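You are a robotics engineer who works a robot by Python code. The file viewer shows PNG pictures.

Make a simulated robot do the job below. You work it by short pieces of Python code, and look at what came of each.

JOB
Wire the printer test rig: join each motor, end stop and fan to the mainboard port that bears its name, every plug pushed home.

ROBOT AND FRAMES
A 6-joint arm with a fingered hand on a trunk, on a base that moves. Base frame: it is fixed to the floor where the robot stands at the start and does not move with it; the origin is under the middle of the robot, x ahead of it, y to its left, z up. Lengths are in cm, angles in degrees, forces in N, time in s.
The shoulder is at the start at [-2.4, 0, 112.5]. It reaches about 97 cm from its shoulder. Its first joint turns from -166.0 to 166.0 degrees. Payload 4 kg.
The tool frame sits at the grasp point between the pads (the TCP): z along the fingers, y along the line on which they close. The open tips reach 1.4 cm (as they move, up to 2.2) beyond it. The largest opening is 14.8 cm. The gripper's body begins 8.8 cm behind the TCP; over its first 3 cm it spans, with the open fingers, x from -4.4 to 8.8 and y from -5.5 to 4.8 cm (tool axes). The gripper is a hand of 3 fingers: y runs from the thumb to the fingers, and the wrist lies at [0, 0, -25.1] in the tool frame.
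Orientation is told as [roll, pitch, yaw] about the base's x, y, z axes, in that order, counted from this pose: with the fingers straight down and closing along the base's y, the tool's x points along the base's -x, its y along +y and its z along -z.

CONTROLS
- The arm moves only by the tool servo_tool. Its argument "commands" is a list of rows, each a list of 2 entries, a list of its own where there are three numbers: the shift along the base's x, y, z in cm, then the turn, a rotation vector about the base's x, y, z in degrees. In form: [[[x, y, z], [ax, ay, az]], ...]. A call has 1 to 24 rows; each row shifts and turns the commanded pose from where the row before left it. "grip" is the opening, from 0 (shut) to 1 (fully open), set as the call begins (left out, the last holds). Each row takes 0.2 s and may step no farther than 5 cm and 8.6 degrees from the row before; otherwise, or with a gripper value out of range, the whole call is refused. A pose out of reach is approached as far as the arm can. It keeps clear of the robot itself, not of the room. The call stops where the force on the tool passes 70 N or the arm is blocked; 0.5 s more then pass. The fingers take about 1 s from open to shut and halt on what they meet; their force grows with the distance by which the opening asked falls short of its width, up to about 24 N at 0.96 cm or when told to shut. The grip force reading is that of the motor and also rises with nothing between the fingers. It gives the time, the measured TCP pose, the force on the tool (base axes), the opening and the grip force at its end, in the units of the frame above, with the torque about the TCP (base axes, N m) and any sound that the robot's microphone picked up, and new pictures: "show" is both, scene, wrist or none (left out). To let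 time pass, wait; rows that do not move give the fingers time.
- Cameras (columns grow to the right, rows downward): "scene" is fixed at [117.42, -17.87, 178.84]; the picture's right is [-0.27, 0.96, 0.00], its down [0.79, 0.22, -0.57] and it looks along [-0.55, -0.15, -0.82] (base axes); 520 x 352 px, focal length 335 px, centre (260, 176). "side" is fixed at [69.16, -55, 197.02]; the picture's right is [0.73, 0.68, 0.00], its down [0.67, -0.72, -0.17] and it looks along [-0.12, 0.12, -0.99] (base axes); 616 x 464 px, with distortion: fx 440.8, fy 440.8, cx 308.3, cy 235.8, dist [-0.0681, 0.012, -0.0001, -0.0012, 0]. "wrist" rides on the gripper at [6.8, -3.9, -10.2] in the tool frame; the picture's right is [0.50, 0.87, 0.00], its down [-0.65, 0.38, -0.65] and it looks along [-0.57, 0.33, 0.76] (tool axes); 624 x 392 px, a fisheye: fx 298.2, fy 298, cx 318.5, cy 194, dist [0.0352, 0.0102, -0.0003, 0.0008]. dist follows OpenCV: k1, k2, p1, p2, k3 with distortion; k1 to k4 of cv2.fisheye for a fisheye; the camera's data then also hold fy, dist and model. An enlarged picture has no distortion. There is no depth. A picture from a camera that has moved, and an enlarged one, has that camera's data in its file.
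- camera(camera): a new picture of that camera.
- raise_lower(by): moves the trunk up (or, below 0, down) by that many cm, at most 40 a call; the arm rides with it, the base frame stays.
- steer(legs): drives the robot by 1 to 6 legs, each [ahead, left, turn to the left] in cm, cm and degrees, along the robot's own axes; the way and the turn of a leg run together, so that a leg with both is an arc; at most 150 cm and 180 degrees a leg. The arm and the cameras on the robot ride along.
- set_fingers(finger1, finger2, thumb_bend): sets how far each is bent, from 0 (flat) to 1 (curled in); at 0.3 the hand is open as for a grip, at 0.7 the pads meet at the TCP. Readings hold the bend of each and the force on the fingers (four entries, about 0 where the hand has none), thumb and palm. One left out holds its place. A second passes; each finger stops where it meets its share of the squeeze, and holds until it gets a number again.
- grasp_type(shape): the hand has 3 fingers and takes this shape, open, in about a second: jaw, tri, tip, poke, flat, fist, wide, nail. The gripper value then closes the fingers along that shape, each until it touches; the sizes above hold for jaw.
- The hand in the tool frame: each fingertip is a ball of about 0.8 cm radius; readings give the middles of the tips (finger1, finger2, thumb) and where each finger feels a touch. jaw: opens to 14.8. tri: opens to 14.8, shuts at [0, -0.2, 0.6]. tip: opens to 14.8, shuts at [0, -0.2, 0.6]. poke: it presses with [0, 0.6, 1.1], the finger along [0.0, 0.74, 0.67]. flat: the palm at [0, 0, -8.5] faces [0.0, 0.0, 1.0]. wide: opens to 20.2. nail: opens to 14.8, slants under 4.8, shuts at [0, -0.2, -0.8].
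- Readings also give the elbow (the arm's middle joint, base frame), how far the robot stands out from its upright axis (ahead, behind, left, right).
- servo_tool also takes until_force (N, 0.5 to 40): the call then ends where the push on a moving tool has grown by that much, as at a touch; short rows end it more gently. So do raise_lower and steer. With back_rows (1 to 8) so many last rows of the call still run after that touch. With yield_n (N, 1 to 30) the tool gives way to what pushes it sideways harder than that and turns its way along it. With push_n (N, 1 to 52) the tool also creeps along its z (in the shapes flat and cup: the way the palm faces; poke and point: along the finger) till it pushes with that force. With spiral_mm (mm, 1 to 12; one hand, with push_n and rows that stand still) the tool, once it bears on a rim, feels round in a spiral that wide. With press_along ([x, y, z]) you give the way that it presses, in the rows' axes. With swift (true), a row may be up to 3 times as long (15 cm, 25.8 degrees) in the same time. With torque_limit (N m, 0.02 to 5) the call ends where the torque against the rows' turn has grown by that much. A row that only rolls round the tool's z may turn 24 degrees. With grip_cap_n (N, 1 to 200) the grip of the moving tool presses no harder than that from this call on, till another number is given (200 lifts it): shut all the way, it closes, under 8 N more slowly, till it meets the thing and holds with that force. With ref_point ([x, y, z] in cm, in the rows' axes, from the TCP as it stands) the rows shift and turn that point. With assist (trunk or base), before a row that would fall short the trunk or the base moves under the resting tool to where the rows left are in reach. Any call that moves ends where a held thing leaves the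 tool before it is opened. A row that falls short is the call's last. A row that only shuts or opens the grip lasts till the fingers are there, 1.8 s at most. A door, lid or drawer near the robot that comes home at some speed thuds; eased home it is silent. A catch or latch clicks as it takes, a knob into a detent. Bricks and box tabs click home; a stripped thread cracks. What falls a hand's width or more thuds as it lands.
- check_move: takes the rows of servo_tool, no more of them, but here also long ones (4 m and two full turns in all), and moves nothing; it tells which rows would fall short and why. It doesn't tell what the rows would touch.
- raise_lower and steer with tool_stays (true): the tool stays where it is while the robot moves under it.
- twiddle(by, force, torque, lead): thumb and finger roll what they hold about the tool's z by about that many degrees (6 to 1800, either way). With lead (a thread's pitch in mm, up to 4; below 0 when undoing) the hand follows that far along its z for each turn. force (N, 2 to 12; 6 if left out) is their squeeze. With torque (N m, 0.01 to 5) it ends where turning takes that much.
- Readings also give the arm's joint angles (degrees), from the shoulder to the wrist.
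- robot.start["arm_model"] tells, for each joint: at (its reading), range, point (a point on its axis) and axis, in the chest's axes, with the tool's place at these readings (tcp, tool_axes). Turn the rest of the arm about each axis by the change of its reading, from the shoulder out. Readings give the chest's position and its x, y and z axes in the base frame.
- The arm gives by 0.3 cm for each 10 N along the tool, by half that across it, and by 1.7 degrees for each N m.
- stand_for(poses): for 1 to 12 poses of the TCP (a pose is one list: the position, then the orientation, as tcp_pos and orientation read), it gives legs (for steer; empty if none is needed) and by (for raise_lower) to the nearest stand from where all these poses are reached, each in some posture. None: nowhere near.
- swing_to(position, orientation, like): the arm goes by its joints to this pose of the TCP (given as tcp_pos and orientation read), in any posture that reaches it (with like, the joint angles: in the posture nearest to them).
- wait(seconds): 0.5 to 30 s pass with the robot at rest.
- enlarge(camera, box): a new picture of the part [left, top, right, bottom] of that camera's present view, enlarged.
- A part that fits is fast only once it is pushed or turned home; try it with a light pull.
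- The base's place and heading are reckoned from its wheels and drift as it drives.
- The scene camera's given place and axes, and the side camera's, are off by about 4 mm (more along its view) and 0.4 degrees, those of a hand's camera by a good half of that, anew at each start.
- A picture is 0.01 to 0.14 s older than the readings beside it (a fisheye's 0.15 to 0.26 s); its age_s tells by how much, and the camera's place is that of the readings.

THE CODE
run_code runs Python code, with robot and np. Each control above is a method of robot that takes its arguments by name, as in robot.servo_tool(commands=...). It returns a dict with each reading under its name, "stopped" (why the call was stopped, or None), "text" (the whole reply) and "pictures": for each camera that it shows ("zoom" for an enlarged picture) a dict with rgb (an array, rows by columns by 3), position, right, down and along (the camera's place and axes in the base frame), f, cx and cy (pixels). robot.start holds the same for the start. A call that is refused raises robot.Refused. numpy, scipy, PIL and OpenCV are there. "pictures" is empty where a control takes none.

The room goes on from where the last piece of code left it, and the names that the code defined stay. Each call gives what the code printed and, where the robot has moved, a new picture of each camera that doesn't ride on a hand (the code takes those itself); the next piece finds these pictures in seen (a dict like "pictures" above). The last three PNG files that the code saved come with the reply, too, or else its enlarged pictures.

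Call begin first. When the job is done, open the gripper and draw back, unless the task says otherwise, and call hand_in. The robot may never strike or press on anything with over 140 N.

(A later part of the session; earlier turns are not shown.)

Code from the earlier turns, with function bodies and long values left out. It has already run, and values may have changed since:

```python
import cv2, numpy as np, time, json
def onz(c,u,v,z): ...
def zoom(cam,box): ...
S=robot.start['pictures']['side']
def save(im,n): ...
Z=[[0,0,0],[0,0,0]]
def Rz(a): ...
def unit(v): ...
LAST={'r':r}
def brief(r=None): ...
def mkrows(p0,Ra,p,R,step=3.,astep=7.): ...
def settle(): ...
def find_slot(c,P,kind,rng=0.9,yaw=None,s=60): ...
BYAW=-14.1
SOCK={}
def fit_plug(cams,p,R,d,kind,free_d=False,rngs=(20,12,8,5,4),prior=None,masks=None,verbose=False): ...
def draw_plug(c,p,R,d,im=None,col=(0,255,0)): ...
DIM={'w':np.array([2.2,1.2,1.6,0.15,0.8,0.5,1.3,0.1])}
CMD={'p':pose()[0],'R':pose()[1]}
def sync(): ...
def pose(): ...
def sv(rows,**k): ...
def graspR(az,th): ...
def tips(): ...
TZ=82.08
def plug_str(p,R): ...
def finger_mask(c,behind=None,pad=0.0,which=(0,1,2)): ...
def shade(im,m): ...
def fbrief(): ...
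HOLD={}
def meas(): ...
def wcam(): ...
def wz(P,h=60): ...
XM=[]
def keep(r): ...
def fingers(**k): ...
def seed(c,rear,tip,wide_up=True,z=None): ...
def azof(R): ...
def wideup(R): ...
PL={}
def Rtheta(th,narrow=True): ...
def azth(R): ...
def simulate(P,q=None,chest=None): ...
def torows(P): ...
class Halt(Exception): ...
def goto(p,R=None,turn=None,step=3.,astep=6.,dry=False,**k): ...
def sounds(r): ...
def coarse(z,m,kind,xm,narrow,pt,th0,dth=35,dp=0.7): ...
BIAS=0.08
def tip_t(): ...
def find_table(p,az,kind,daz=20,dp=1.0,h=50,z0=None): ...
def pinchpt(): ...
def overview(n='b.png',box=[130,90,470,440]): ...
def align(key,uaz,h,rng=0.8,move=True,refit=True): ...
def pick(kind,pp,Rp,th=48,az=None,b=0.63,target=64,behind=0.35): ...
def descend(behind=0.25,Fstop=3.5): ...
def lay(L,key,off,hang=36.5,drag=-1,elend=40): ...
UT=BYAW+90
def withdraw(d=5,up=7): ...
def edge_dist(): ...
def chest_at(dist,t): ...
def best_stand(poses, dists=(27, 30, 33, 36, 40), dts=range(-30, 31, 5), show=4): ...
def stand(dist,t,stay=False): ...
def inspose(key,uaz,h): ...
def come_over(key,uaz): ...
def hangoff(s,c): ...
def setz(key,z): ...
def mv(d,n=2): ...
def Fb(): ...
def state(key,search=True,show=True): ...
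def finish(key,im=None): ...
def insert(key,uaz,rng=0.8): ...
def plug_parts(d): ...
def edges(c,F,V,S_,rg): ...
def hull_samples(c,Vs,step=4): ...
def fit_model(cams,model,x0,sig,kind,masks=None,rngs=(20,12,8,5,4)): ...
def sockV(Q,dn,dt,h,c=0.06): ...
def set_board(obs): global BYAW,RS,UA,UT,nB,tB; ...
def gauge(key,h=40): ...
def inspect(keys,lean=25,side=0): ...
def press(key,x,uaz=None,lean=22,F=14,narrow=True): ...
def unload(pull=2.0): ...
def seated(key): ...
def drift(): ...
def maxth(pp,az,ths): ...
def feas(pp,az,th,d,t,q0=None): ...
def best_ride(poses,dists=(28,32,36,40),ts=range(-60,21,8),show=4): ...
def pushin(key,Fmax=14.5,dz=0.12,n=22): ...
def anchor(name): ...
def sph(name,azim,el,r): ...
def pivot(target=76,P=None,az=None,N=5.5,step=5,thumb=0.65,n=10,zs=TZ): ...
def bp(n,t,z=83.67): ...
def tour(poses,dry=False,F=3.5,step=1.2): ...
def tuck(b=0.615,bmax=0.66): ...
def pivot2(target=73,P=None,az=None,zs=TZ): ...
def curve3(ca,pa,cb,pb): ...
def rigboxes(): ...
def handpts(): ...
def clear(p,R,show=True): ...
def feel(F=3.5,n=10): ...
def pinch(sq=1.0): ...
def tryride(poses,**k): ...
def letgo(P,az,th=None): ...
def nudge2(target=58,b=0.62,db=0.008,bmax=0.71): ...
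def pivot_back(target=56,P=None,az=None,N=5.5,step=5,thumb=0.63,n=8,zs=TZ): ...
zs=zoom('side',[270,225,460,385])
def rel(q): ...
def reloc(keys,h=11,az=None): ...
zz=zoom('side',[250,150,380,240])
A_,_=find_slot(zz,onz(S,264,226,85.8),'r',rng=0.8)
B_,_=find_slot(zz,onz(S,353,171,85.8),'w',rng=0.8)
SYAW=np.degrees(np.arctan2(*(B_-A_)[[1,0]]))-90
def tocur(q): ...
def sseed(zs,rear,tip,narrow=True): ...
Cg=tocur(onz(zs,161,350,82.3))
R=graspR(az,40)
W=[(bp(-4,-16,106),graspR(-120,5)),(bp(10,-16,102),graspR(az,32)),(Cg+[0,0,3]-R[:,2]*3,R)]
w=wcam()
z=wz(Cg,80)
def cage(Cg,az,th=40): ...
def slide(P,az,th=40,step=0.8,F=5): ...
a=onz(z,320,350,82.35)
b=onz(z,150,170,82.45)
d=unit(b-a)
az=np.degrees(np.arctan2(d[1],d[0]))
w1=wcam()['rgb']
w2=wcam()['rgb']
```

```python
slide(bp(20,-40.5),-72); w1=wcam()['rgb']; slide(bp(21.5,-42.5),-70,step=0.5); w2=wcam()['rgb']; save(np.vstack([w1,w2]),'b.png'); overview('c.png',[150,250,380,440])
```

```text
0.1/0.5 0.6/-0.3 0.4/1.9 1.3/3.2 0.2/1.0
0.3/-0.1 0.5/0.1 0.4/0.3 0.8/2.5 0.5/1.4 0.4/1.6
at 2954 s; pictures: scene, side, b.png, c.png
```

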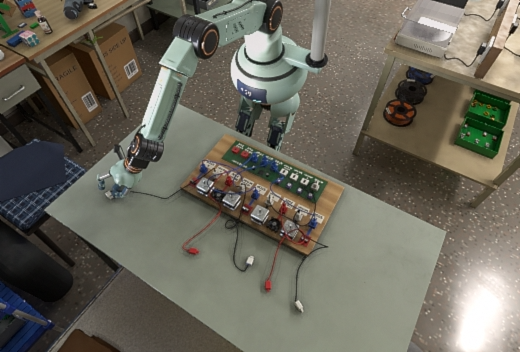

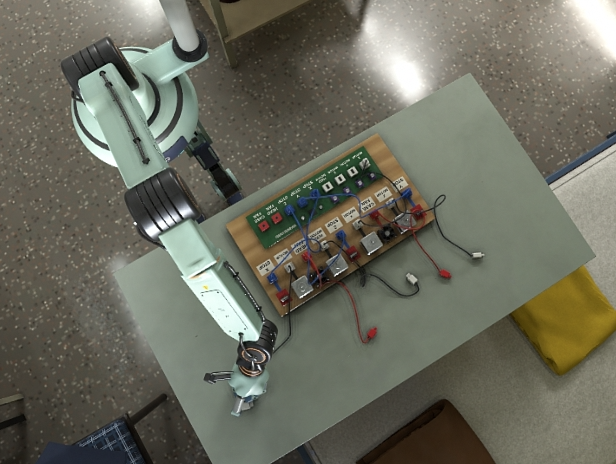

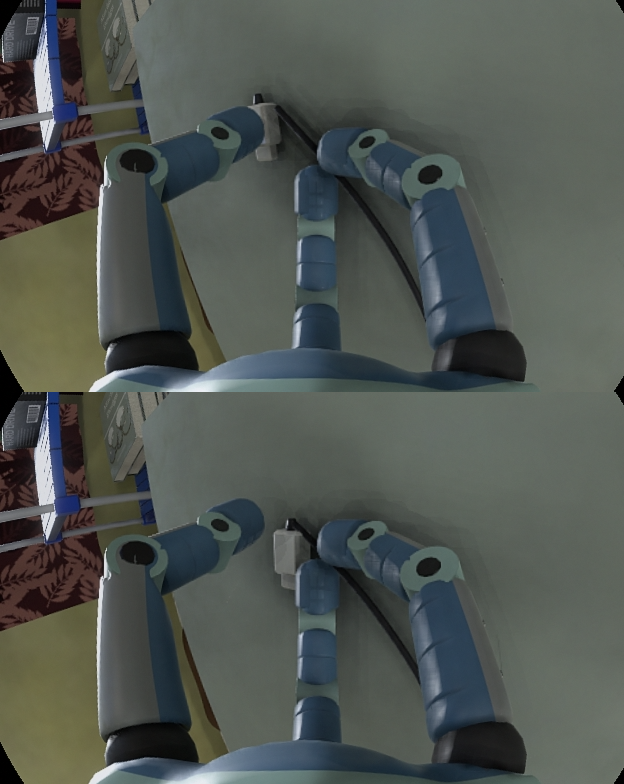

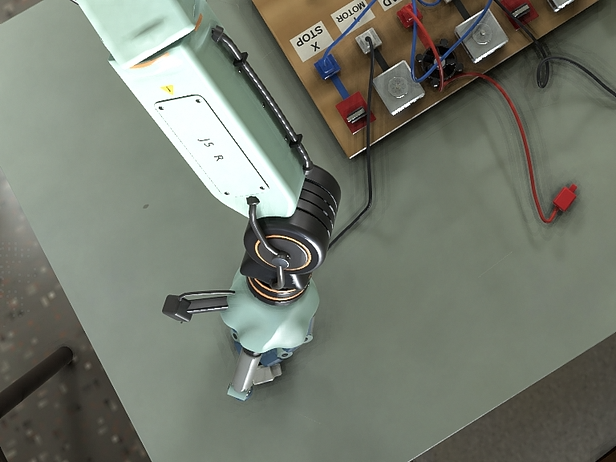

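```python
slide(bp(22.2,-43.8),-72,step=0.4,F=2.5); w1=wz(pose()[0],90)['rgb']; slide(bp(22.9,-45.0),-74,step=0.4,F=2.5); w2=wz(pose()[0],90)['rgb']; save(np.hstack([w1,w2]),'b.png')
```

```text
1.8/3.6 1.6/3.4 0.3/0.7 0.1/-0.1
0.2/0.3 0.1/0.4 0.1/0.4 0.2/0.0
at 2960 s; pictures: scene, side, b.png
```

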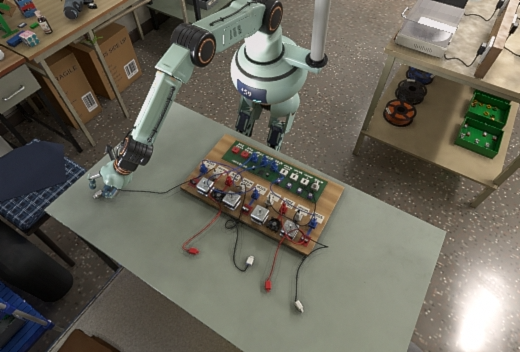

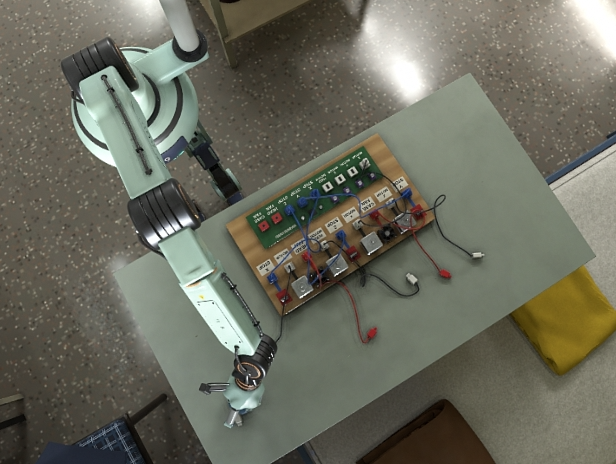

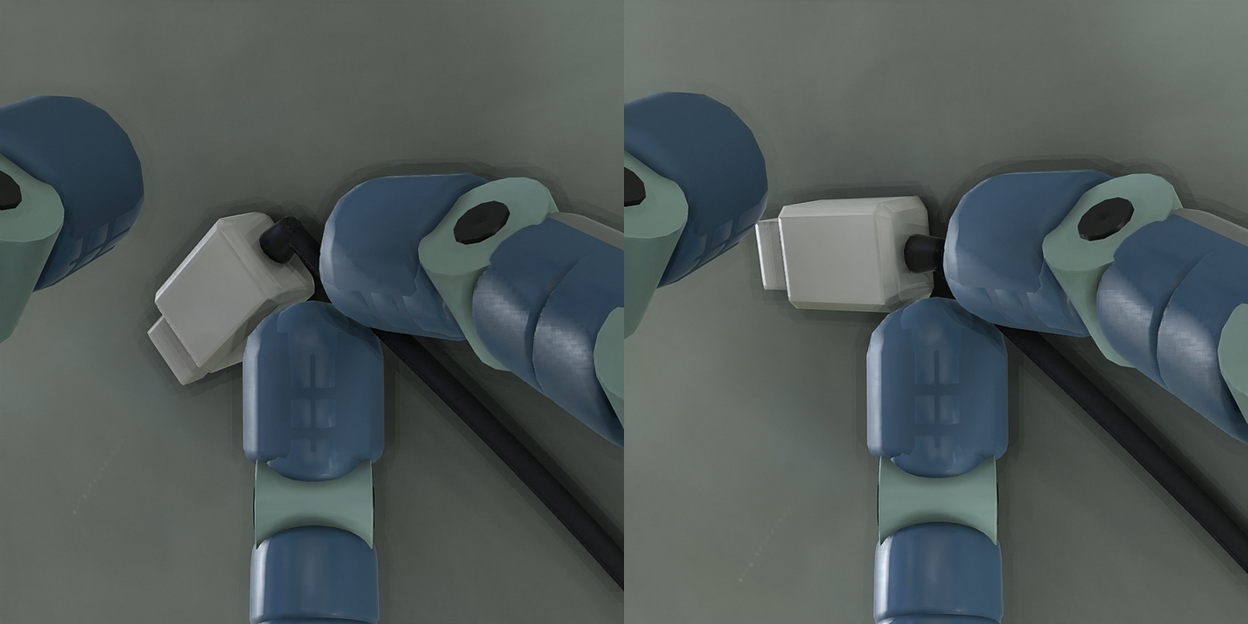

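```python
slide(bp(23.4,-45.9),-80,step=0.3,F=2.0); w1=wz(pose()[0],90)['rgb']
mv(np.array([0,0,0.55])); fingers(finger1=0.6,finger2=0.6); sync(); goto(pose()[0]+[0,0,1.5],step=0.7); R=pose()[1]; goto(pose()[0]-R[:,2]*4,step=1); settle()
pp=bp(24,-47,82.7); z=wz(pp,90); save(np.hstack([w1,z['rgb']]),'b.png')
```

```text
0.1/0.0 0.4/-0.3 0.2/0.6 0.4/-0.0
at 2968 s; pictures: scene, side, b.png
```

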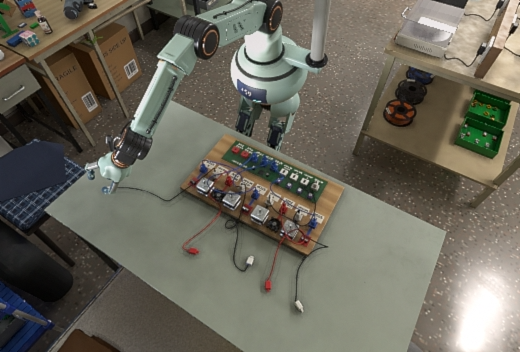

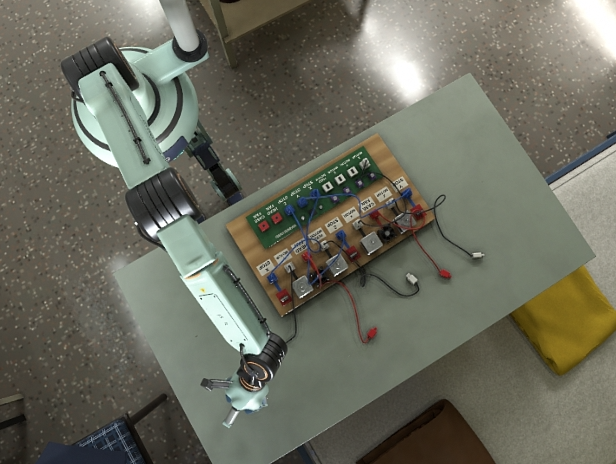

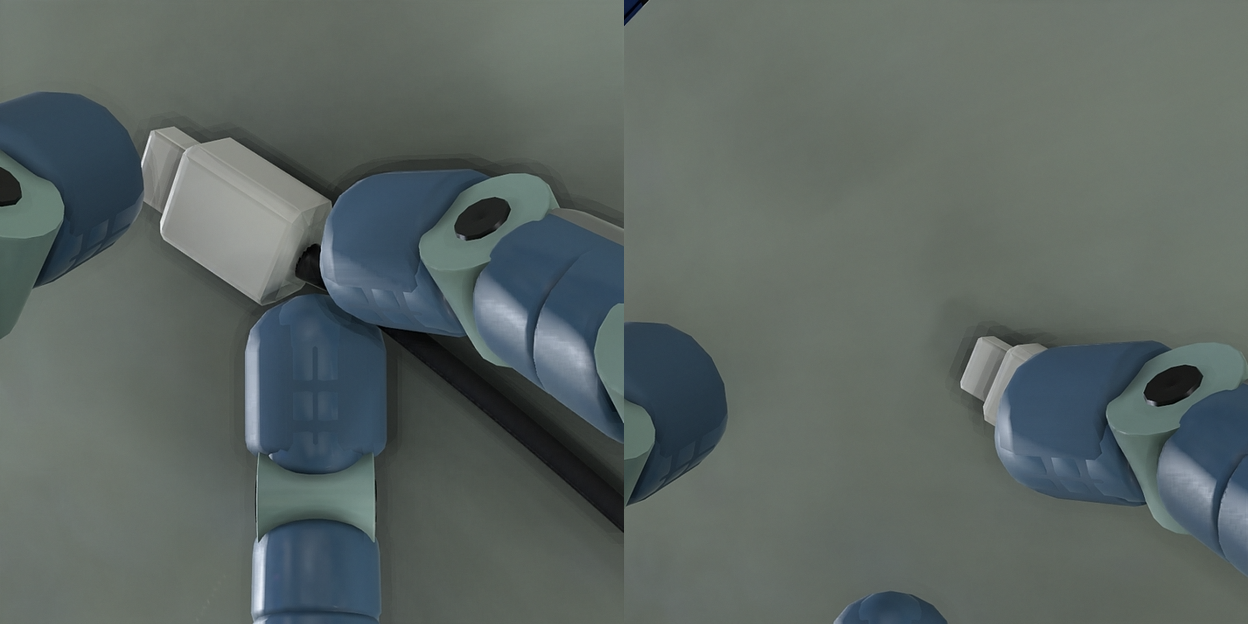

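```python
pp=onz(z,400,400,82.9); pp[2]=TZ+0.6; print(pp,rel(pp)); R=graspR(-72,50)
goto(pose()[0]+[0,0,2],step=1); goto(pp-R[:,2]*6+[0,0,0.5],R,step=1,until_force=4); settle()
pp,Rp,im=find_table(pp,-72,'w',daz=25,dp=1.2); save(im,'a.png'); save(wcam()['rgb'],'b.png'); print(maxth(pp,azof(Rp),[60,58,56,54]))
```

```text
[ 69.32 -88.47  82.68] [ 22.4 -45.2]
found p [ 69.1  -88.08  82.57] az -67.1 el -0.6 roll 89.2 {'n': [(153, 164)], 'rms': 0.008}
60
at 2972 s; pictures: scene, side, a.png, b.png
```

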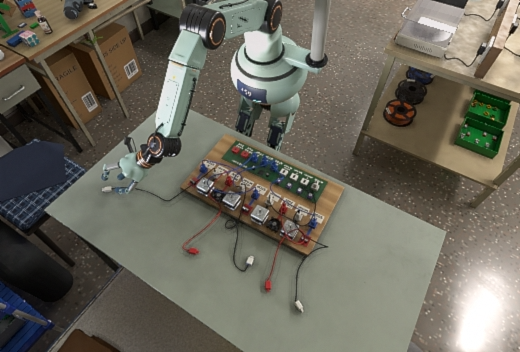

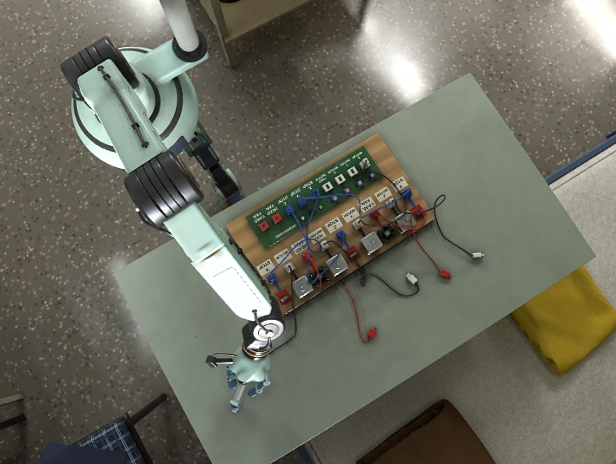

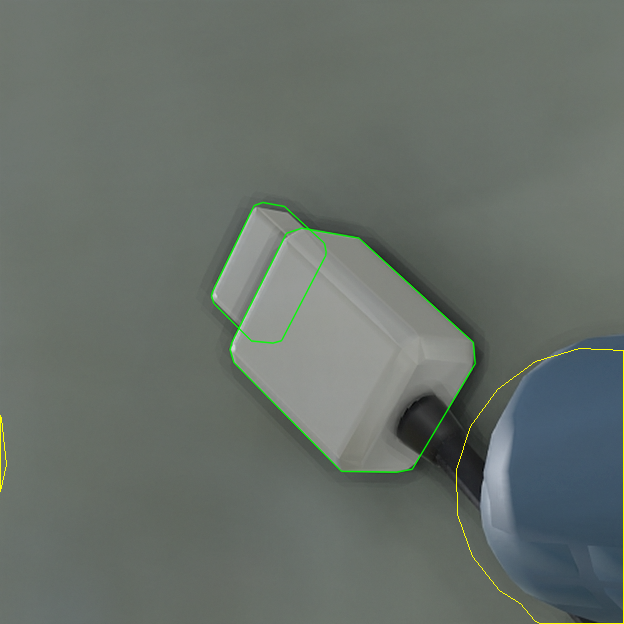

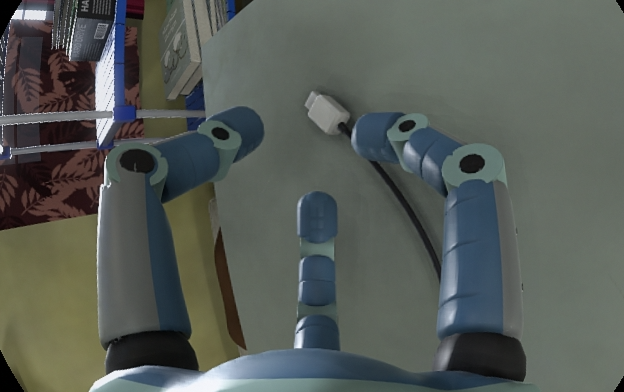

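```python
pick('w',pp,Rp,th=57,target=0,behind=0.35)
```

```text
plug p [ 69.08 -88.11  82.61] az -67.0 el -0.3 roll 89.0 {'n': [(130, 162)], 'rms': 0.007}
down: tips z [83.05 82.99] F [0.09, -0.45, 0.16] touch None 
!! [] stopped in row 3: the held thing left the tool; the commanded pose is now the measured one
!! [] stopped in row 3: the held thing left the tool; the commanded pose is now the measured one
!! [] stopped in row 2: the held thing left the tool; the commanded pose is now the measured one
Traceback (most recent call last):
  File "code73", line 5, in pick
    im=grab(behind=behind); im3=nudge(target) if target else inhand(); fbrief()
  File "code52", line 12, in grab
    pinch(1.0); go(pose()[0]+[0,0,lift],step=0.8); settle()
    ~~~~~^^^^^
  File "code191", line 6, in pinch
    else: fingers(finger1=0.65,finger2=0.65); feel(6.0,12)
                                              ~~~~^^^^^^^^
  File "code175", line 5, in feel
    r=mv(np.array([0,0,-0.08])); log.append('%.2f:%.1f'%(tips()[:2,2].mean(),r['mean force'][2]))
                                                                             ~^^^^^^^^^^^^^^
KeyError: 'mean force'
at 2991 s; pictures: scene, side, 3937_zoom.png, 3942_zoom.png
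```

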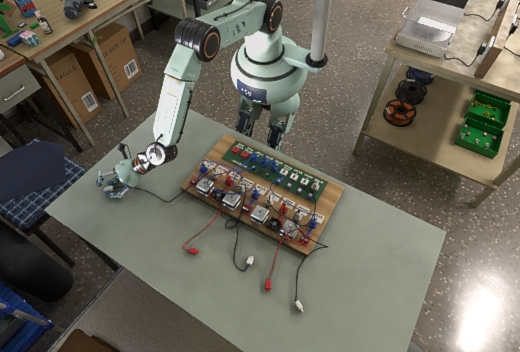

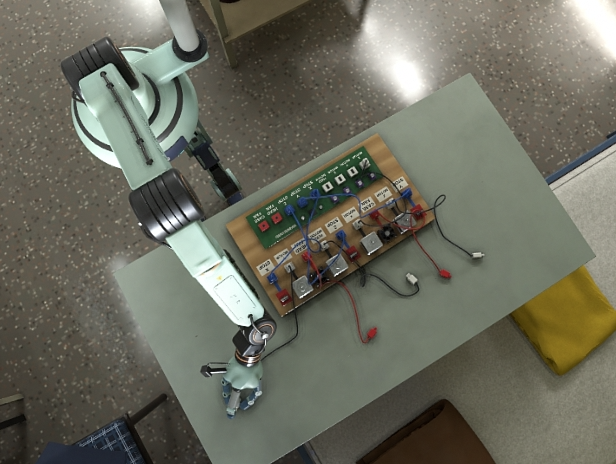

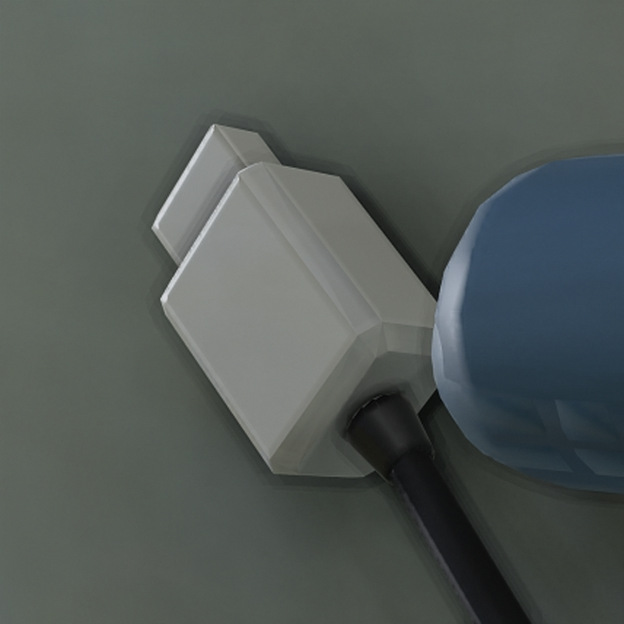

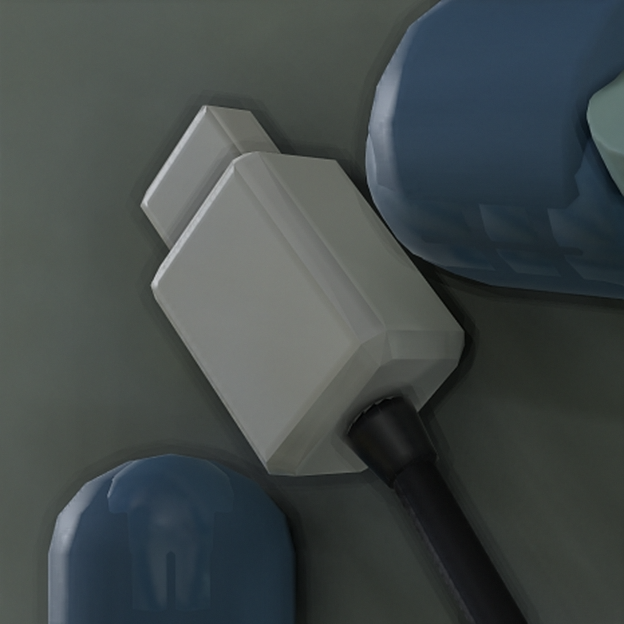

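```python
def mv(d,n=2):
    r=keep(robot.servo_tool(commands=[[[float(x) for x in d],[0,0,0]]]+[Z]*n)); CMD['p']=CMD['p']+d
    if sounds(r) or r['stopped']: print('!!',sounds(r),r['stopped'])
    if r['stopped']:
        sync()
        if 'mean force' not in r: r['mean force']=r['contact_force']
    return r
sync(); r=keep(robot.wait(seconds=0.5)); fbrief(); print(tips(),r['mean force']); save(wz(PL['p'],50)['rgb'],'b.png')
```

```text
bend [0.64, 0.65, 0.59] tips [[1.53, 0.78, 0.84], [-1.56, 0.99, 0.62], [-0.05, -2.86, 0.6]] ff [2.4, 0.3, 0.1, 0.1, 0.0, 0.0] touch [[1.81, 1.34, 1.21], None, None] F [0.3, -0.1, 2.6]
[[ 67.41 -88.52  82.89]
 [ 70.14 -87.05  82.83]
 [ 69.56 -89.55  86.07]] [-0.34, -0.83, 2.44]
at 2991 s; pictures: scene, side, b.png
```

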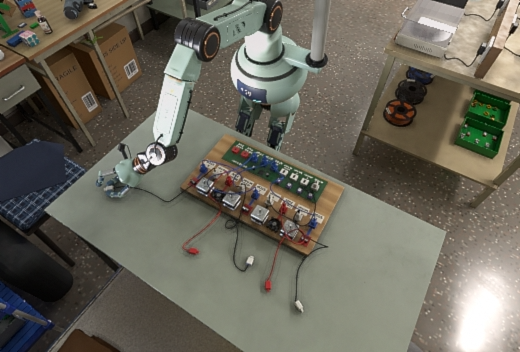

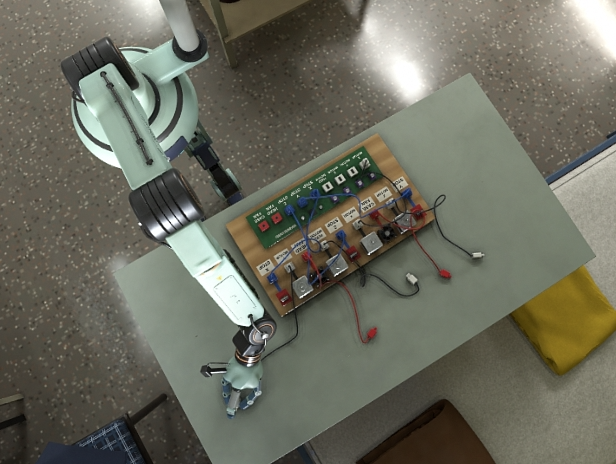

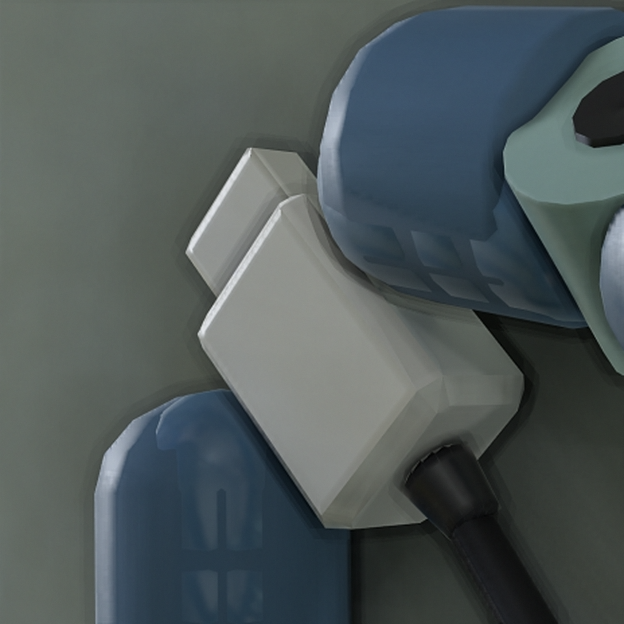

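```python
mv(np.array([0,0,0.7])); fingers(finger1=0.616,finger2=0.616); sync(); R=pose()[1]; goto(pose()[0]-R[:,2]*2.5,step=0.8); settle()
pp,Rp,im=find_table(PL['p'],-67,'w',daz=15,dp=1.0); save(im,'b.png')
def pinch(sq=1.0):
    nar=wideup(PL['R']); b0=0.66 if nar else 0.642
    fingers(finger1=b0,finger2=b0)
    if nar:
        low=tips()[:2,2].mean(); d=np.clip(low-(PL['p'][2]+0.03),0,0.35); r=sv([[[0,0,-d],[0,0,0]],Z,Z])
    else:
        low=tips()[:2,2].mean(); d=np.clip(low-(PL['p'][2]+0.3),0,0.35); r=sv([[[0,0,-d],[0,0,0]],Z,Z]); feel(7.0,12)
    print('before squeeze',tips()[:2,2],LAST['r']['mean force'])
    fingers(finger1=0.74,finger2=0.74); p,R=meas(); m0=pinchpt()
    pt=R.T@(PL['p']-p); Rt=Rtheta(PL['th'],nar)
    fingers(finger1=sq,finger2=sq); m1=pinchpt()
    pt=pt+m1-m0; pt[0]=m1[0]; HOLD.update(kind=PL['kind'],p=pt,R=Rt)
    if min(LAST['r']['finger forces'][:2])<6: fbrief(); raise Halt('weak pinch')
pick('w',pp,Rp,th=57,target=0,behind=0.35)
```

```text
found p [ 69.27 -87.33  82.65] az -66.0 el 0.0 roll 88.7 {'n': [(108, 164)], 'rms': 0.007}
plug p [ 69.12 -87.37  82.6 ] az -65.3 el -0.7 roll 88.9 {'n': [(124, 162)], 'rms': 0.008}
down: tips z [83.08 83.  ] F [-0.28, 0.07, 2.36] touch [[2.37, 1.89, 1.24], [-2.54, 1.97, 1.12], None] 
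feel 82.94:0.0 82.98:1.1 82.80:1.2 82.91:3.0 82.88:3.7 82.87:4.6 82.85:5.2 82.87:7.7 [3.5, 4.0] [[3.26, 2.53, -0.53], [-1.81, 1.37, 1.19], None]
before squeeze [82.87 82.88] [0.67, 0.09, 7.66]
inhand p [0.08 0.01 1.04] xm 0.09 theta 53.7 ax -6.2 roll -5.4 pinch along -0.40 up 0.18 {'n': [(96, 158)], 'rms': 0.017}
inhand p [0.08 0.02 1.05] xm 0.09 theta 53.4 ax -6.2 roll -5.5 pinch along -0.40 up 0.19 {'n': [(94, 158)], 'rms': 0.018}
bend [0.67, 0.69, 0.59] tips [[1.39, 0.19, 0.65], [-1.25, 0.02, 0.57], [-0.05, -2.86, 0.6]] ff [9.5, 9.6, 0.0, 0.0, 0.1, 0.0] touch [[0.91, 0.26, 0.6], [-0.65, 0.1, 0.53], None] F [-0.3, 0.2, 0.4]
at 3015 s; pictures: scene, side, b.png, a.png
```

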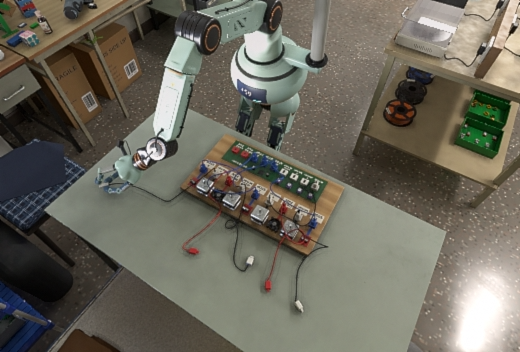

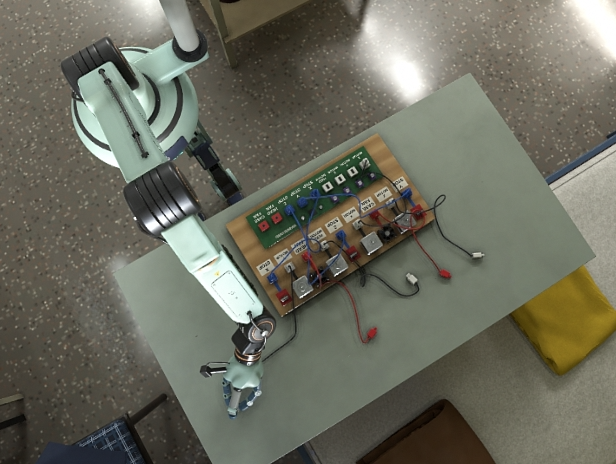

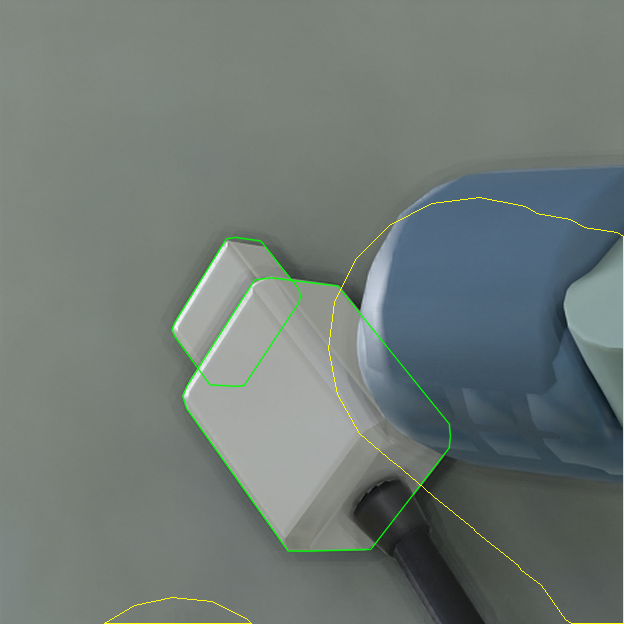

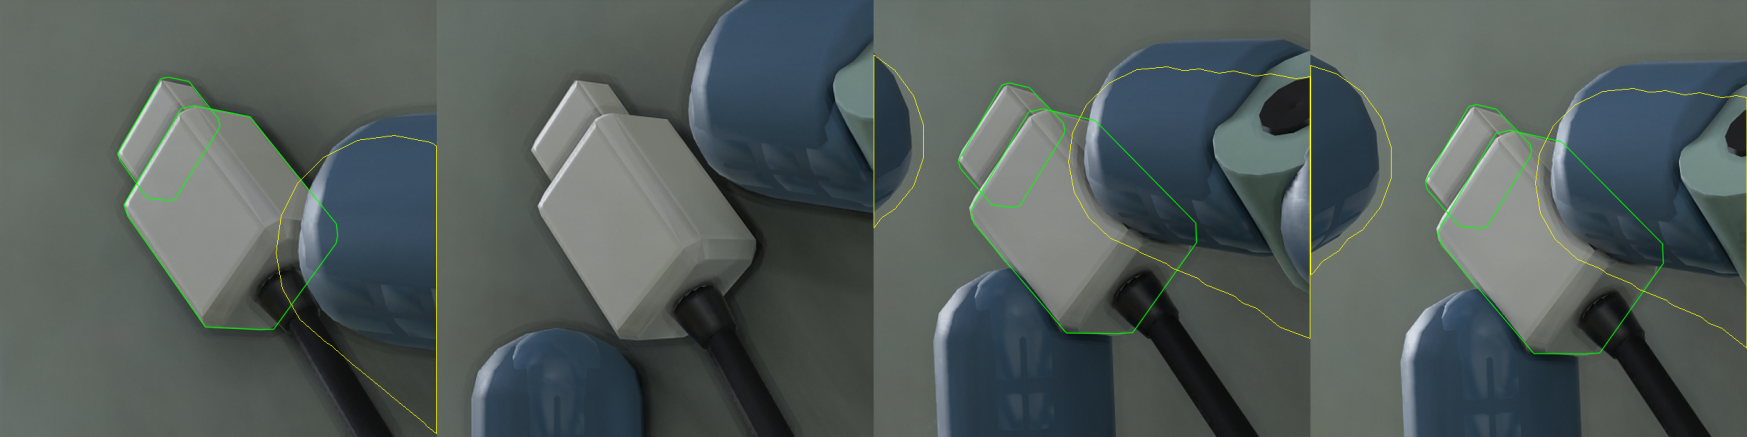

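```python
P=bp(4,-37,TZ+2.7)
W=[(bp(16,-41,89),graspR(-75,40)),(bp(7,-38,91),graspR(-100,0)),(P+[0,0,3],graspR(-115,-37))]
tour(W,dry=True); tour(W); settle()
save(pivot2(75,P=P[:2],az=-115),'b.png'); fbrief()
```

```text
[ 65. -82.  89.] [ -1.  49.   0.  79. -61.  39. -74.] 62 10 0.0
[ 57. -77.  91.] [   9.   42.    0.   77.    2.   53. -108.] 62 10 0.0
[ 54. -75.  88.] [  23.   49.    0.   80.   44.   64. -133.] 39 7 0.0
  thumb 0.615 below tip by 0.04 f 0.0 theta 51.8 up 0.20
  thumb 0.623 below tip by -0.06 f 0.0 theta 52.1 up 0.20
stands: tip z 81.92 [0.27, 0.24, 4.58] [9.8, 10.5, 0.0, 0.0, 0.4, 0.0]
  th -33 theta 56.3 lean 0.3 along -0.41 up 0.19 [0.38, 0.01, 3.45] 0.0 [(101, 155)]
  th -28 theta 62.9 lean -1.0 along -0.35 up 0.20 [0.34, 1.13, 4.29] 0.1 [(97, 154)]
  th -23 theta 67.5 lean -0.7 along -0.34 up 0.23 [0.1, 1.22, 3.64] 0.0 [(96, 152)]
  th -18 theta 71.3 lean 0.5 along -0.27 up 0.20 [0.0, 0.53, 5.64] 0.0 [(95, 150)]
  th -13 theta 76.6 lean 0.0 along -0.25 up 0.21 [0.33, 1.04, 5.11] 0.0 [(88, 144)]
inhand p [0.15 0.16 0.96] xm 0.16 theta 63.6 ax -4.5 roll -5.9 pinch along -0.31 up 0.15 {'n': [(97, 153)], 'rms': 0.015}
bend [0.66, 0.69, 0.6] tips [[1.49, 0.27, 0.73], [-1.19, 0.07, 0.5], [-0.03, -2.73, 0.58]] ff [9.5, 9.5, 0.1, 0.0, 0.0, 0.0] touch [[0.91, 0.33, 0.58], [-0.51, 0.19, 0.44], None] F [-0.4, 0.1, 0.3]
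at 3043 s; pictures: scene, side, b.png
```

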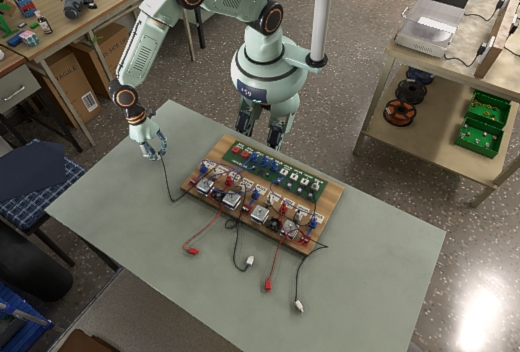

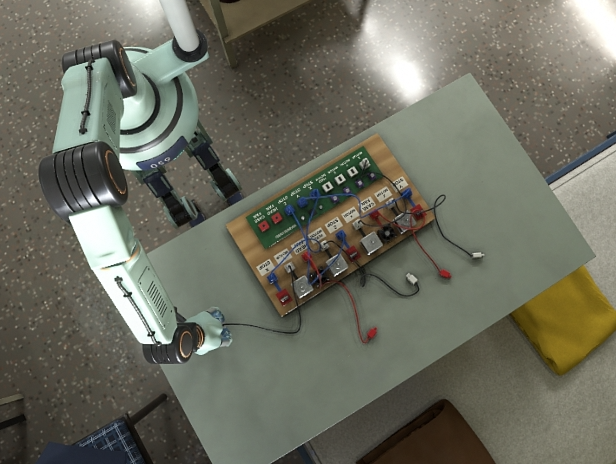

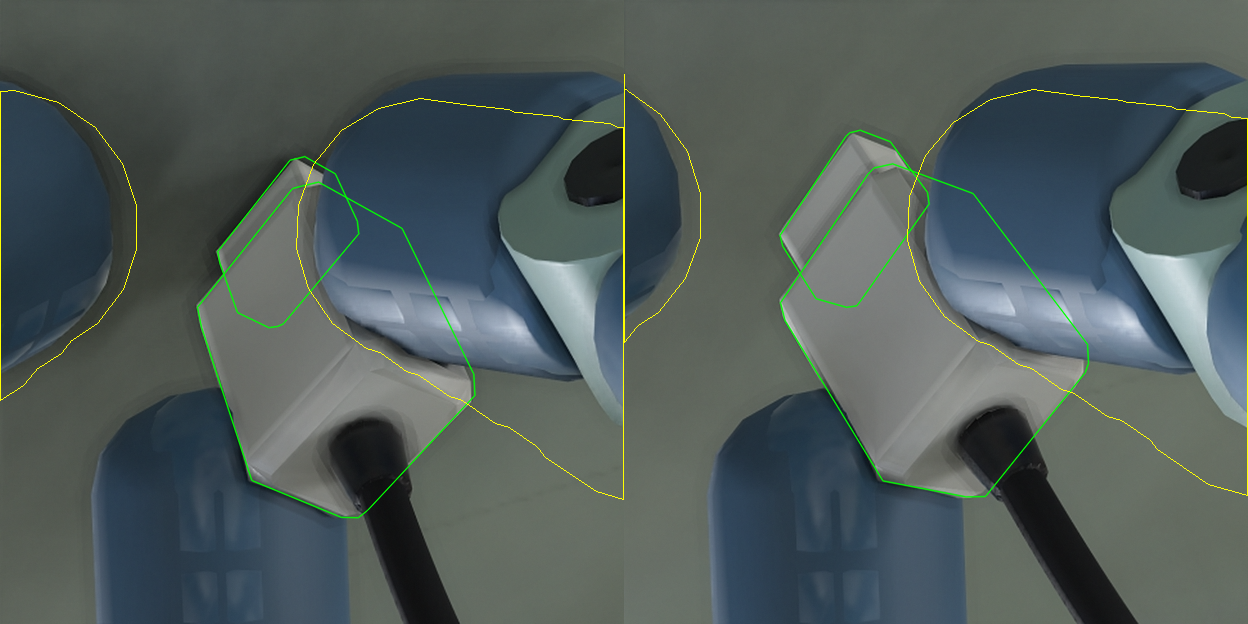

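```python
def inhand(search=False,rngs=(12,8,5,4),h=52,xprior=0.015,quiet=False,sig=0.05):
    kind,pt,Rt=HOLD['kind'],HOLD['p'],HOLD['R']
    wcam(); p,R=meas(); z=wz(p+R@(pt+Rt[:,0]*0.3),h); m=finger_mask(z,which=(0,2),pad=-0.05)
    t=np.array(LAST['r']['fingertips']); xm=np.mean(XM[-10:]+[(t[0,0]+t[1,0])/2]); ln=unit(unit(t[0]-t[1])*0.7+[0.3,0,0]); mid=(t[0]+t[1])/2; mid[0]=xm
    k=1 if abs(Rt[0,1])>abs(Rt[0,2]) else 2
    if search:
        a=Rt[:,0]; pt,Rt=coarse(z,m,kind,xm,k==1,pt,np.degrees(np.arctan2(a[2],-a[1])))
    def pr(pp,RR):
        a=R.T@(pp-p); b=R.T@RR; nrm=b[:,k]*np.sign(b[0,k])
        return [((a-mid)@nrm)/xprior,(b[:,0]@ln)/sig,(b[:,3-k]@ln)/sig]
    pw,Rw,d,q=fit_plug([z],p+R@pt,R@Rt,DIM[kind],kind,prior=pr,rngs=rngs,masks=[m])
    HOLD.update(p=R.T@(pw-p),R=R.T@Rw,cam=z,q=q)
    a=HOLD['R'][:,0]; pin=(t[0]+t[1])/2; u=np.cross([1,0,0],a); HOLD['theta']=np.degrees(np.arctan2(a[2],-a[1]))
    if not quiet: print('inhand p',HOLD['p'],'xm %.2f theta %.1f'%(xm,HOLD['theta']),'ax %.1f'%np.degrees(a[0]),'roll %.1f'%np.degrees(HOLD['R'][0,3-k]),'pinch along %.2f up %.2f'%((pin-HOLD['p'])@a,(pin-HOLD['p'])@u),q)
    return shade(draw_plug(z,pw,Rw,d),m)
ims=[]
for s,xp in ((0.03,0.015),(0.05,0.015),(0.2,0.015),(0.2,0.2)):
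    im=inhand(sig=s,xprior=xp); print('   tip',tip_t()); ims.append(im)
save(np.hstack([ims[1],ims[3]]),'b.png'); print(BIAS,DIM)
```

```text
inhand p [0.1  0.19 1.05] xm 0.16 theta 63.2 ax -4.2 roll -7.3 pinch along -0.38 up 0.21 {'n': [(98, 153)], 'rms': 0.013}
   tip [-0.08 -0.64  2.81]
inhand p [0.09 0.19 1.06] xm 0.16 theta 63.1 ax -4.3 roll -8.1 pinch along -0.39 up 0.22 {'n': [(97, 152)], 'rms': 0.012}
   tip [-0.09 -0.64  2.82]
inhand p [0.09 0.2  1.07] xm 0.16 theta 63.1 ax -4.5 roll -8.6 pinch along -0.40 up 0.23 {'n': [(97, 152)], 'rms': 0.011}
   tip [-0.1  -0.64  2.82]
inhand p [-0.03  0.26  1.23] xm 0.16 theta 62.0 ax -3.0 roll -8.3 pinch along -0.51 up 0.37 {'n': [(99, 155)], 'rms': 0.011}
   tip [-0.16 -0.61  2.97]
0.08 {'w': array([2.2 , 1.2 , 1.6 , 0.15, 0.8 , 0.52, 1.22, 0.09]), 'b': array([2.2 , 1.2 , 1.6 , 0.16, 0.8 , 0.55, 0.8 , 0.1 ]), 'r': array([2.2 , 1.2 , 1.6 , 0.16, 0.8 , 0.55, 0.6 , 0.1 ])}
at 3043 s; pictures: b.png
```

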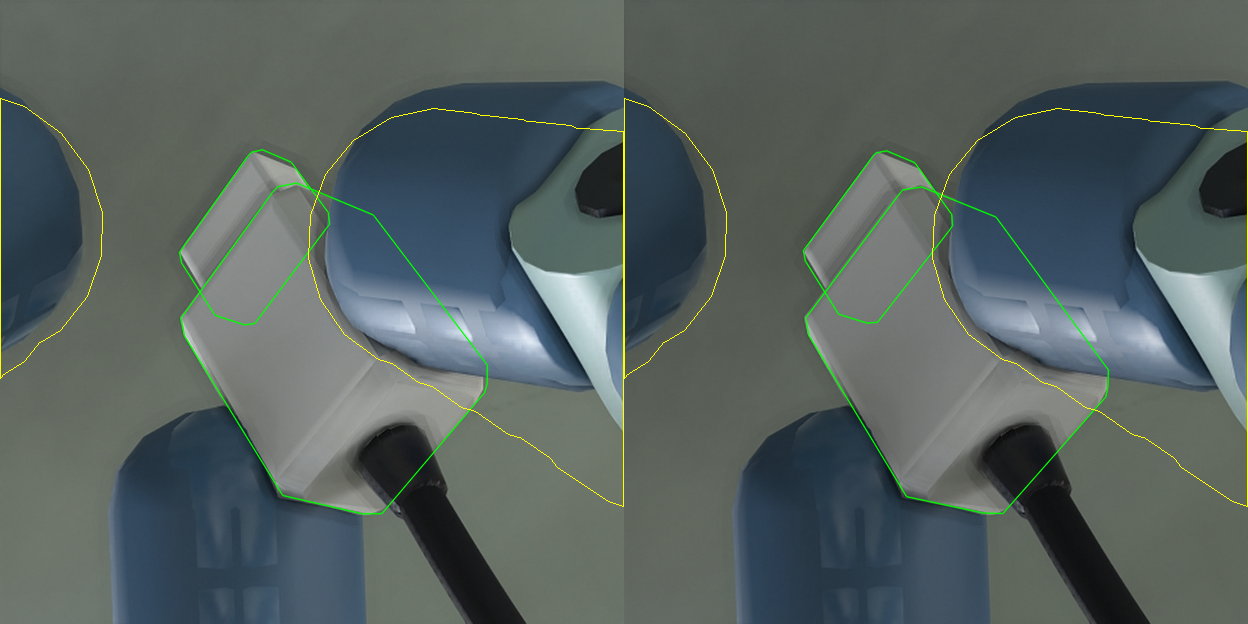

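```python
UM=UT-180
W=[(sph('YM',-100,40,26),graspR(UM,-25)),(sph('YM',-100,80,29),graspR(UM,-25)),(sph('YM',97,60,30),graspR(UM,-25)),(sph('YM',98,35,30),graspR(UM,-25))]
tour(W,dry=True); tour(W,F=3); settle(); brief()
d,t=best_stand([inspose('mYM',UM,6),inspose('mYM',UM,-1)]); overview('c.png')
```

```text
[ 54. -73. 105.] [  18.   30.    0.   79.   27.   73. -118.] 42 4 0.002
[ 56. -58. 117.] [  3.  18.   0.  80.  26.  78. -99.] 37 3 0.0
[ 55. -39. 114.] [-20.  12.   0.  93.  24.  61. -81.] 40 4 0.0
[ 54. -29. 105.] [-32.  17.   0. 102.  25.  44. -76.] 45 4 0.0
t 3074.2 p [53.72, -29.12, 105.21] o [25.1, 0.1, -18.0] F [0.0, 0.6, -0.3] T [0.0, 0.0, 0.01] w 1.85 ff 9.0 q [-31.3, 17.3, 0.0, 102.0, 25.8, 43.7, -76.4]   []
(np.float64(48.69070834178667), 30, -47.1, 46, 6, [-32.0, 39.0, 0.0, 99.0, 44.0, 34.0, -102.0])
(np.float64(48.360787778149636), 27, -47.1, 41, 7, [-34.0, 37.0, 0.0, 105.0, 48.0, 31.0, -106.0])
(np.float64(48.3562091868854), 33, -47.1, 52, 5, [-31.0, 42.0, 0.0, 93.0, 40.0, 37.0, -100.0])
(np.float64(48.07247862155102), 30, -52.1, 52, 6, [-37.0, 42.0, 0.0, 93.0, 40.0, 34.0, -95.0])
at 3074 s; pictures: scene, side, c.png
```

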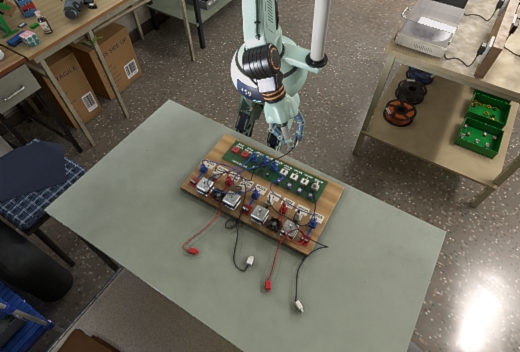

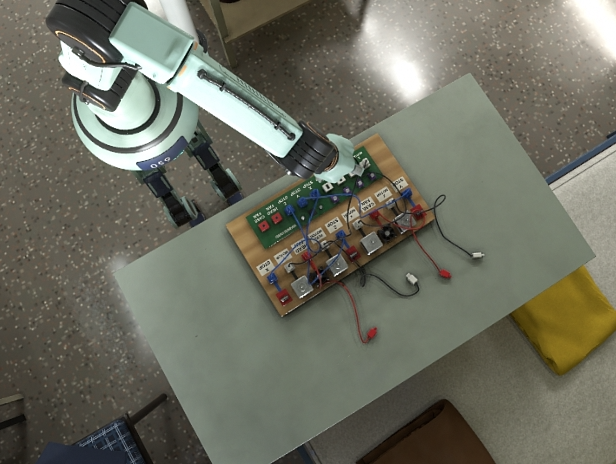

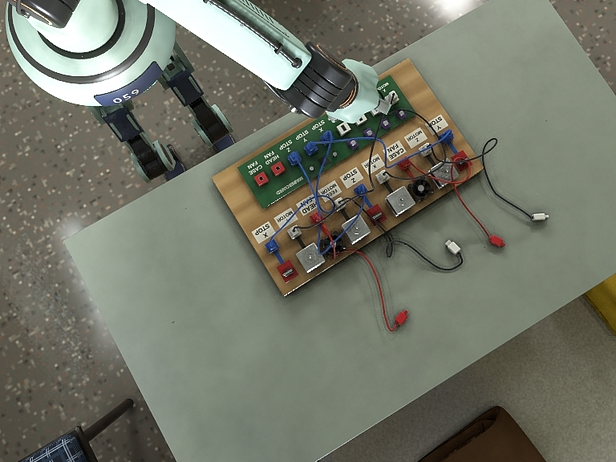

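```python
inhand(); e,Ri=inspose('mYM',UM,5.5); goto(e+[0,0,2],Ri,step=1.0,astep=4,until_force=3); goto(e,Ri,step=1,until_force=3); settle(); brief()
save(align('mYM',UM,4,rng=1.4),'a.png'); save(wcam()['rgb'],'c.png')
```

```text
inhand p [0.12 0.16 1.03] xm 0.19 theta 61.1 ax -4.7 roll -6.8 pinch along -0.37 up 0.19 {'n': [(97, 154)], 'rms': 0.013}
t 3080.4 p [53.56, -24.26, 94.04] o [28.9, 4.6, -10.9] F [0.9, -0.2, -1.2] T [0.0, -0.01, 0.01] w 1.85 ff 9.4 q [-32.6, 31.9, 0.0, 100.3, 39.6, 39.2, -94.5]   []
inhand p [0.12 0.15 1.05] xm 0.19 theta 60.5 ax -4.0 roll -7.3 pinch along -0.39 up 0.20 {'n': [(99, 154)], 'rms': 0.013}
slot [ 53.59 -23.63  85.8 ] 0.97 moved [0.07 0.03] tip-slot n,t,z [-0.03 -0.06  5.46] axis [-0.01 -0.01 -1.  ]
at 3082 s; pictures: scene, side, a.png, c.png
```

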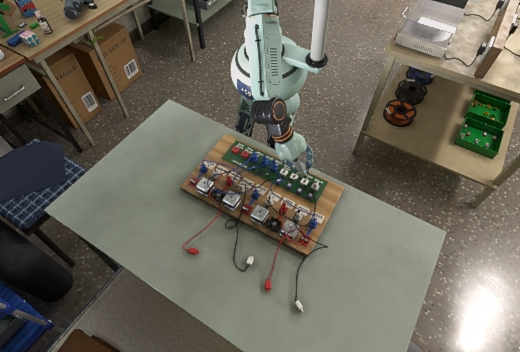

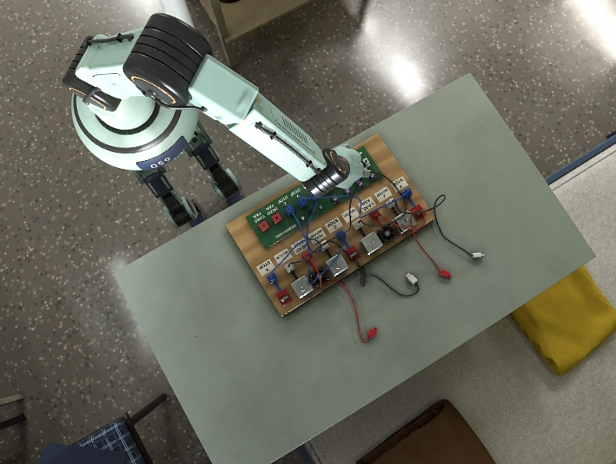

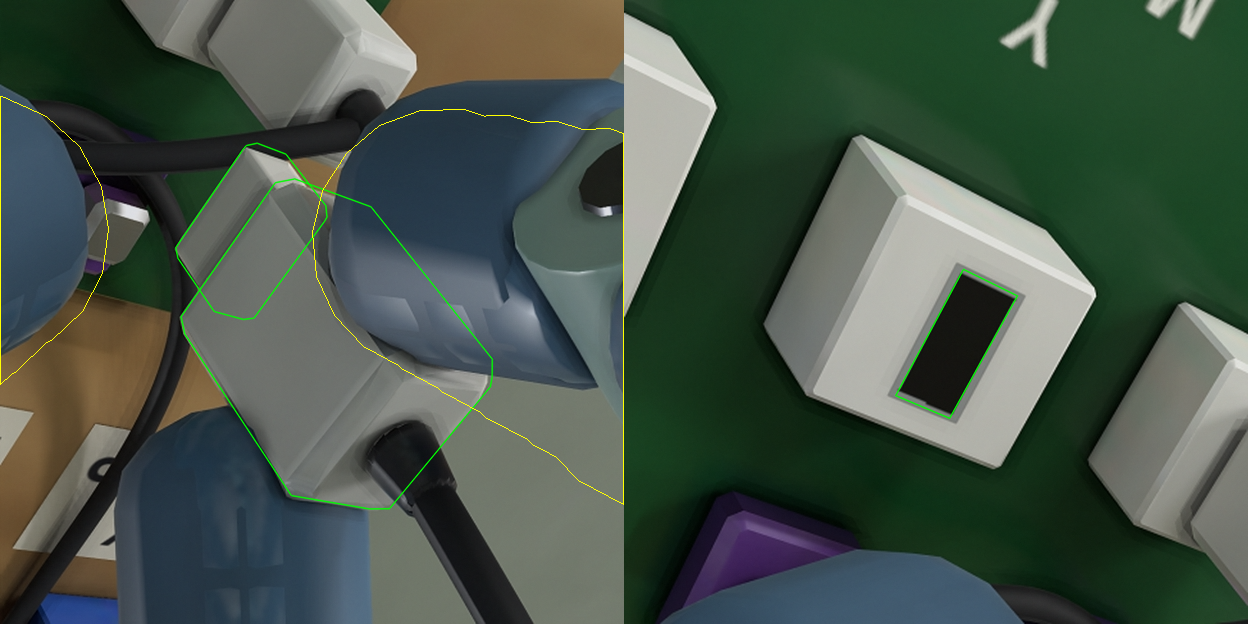

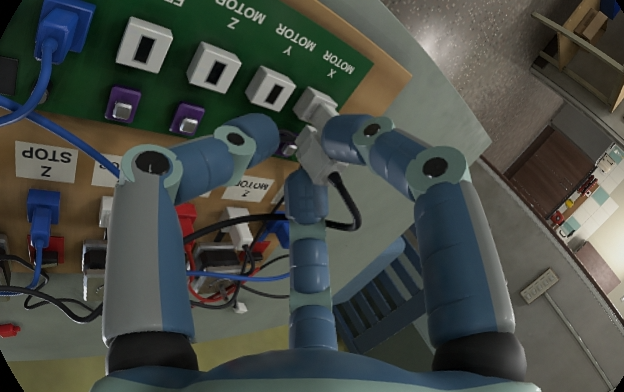

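```python
fingers(thumb_bend=0.607); sv([Z]);sv([Z]);sv([Z])
im1=align('mYM',UM,2.4); im2=align('mYM',UM,0.35); print(Fb()); fbrief()
save(np.vstack([im1,im2]),'a.png')
```

```text
inhand p [0.13 0.14 1.03] xm 0.19 theta 60.5 ax -4.5 roll -7.1 pinch along -0.37 up 0.18 {'n': [(101, 155)], 'rms': 0.013}
slot [ 53.61 -23.63  85.8 ] 0.97 moved [ 0.01 -0.  ] tip-slot n,t,z [-0.02 -0.05  4.05] axis [ 0.01 -0.   -1.  ]
inhand p [0.13 0.15 1.05] xm 0.19 theta 60.1 ax -3.9 roll -6.2 pinch along -0.39 up 0.20 {'n': [(100, 155)], 'rms': 0.014}
slot [ 53.56 -23.67  85.8 ] 0.96 moved [-0.05 -0.03] tip-slot n,t,z [0.   0.04 2.34] axis [-0.01 -0.   -1.  ]
[0.04 0.12 0.07]
bend [0.66, 0.69, 0.6] tips [[1.49, 0.27, 0.73], [-1.19, 0.07, 0.5], [-0.03, -2.73, 0.58]] ff [9.3, 9.3, 0.0, 0.1, 0.0, 0.0] touch [[1.01, 0.19, 0.62], [-0.61, 0.09, 0.52], None] F [0.6, -0.8, 0.1]
at 3087 s; pictures: scene, side, a.png
```

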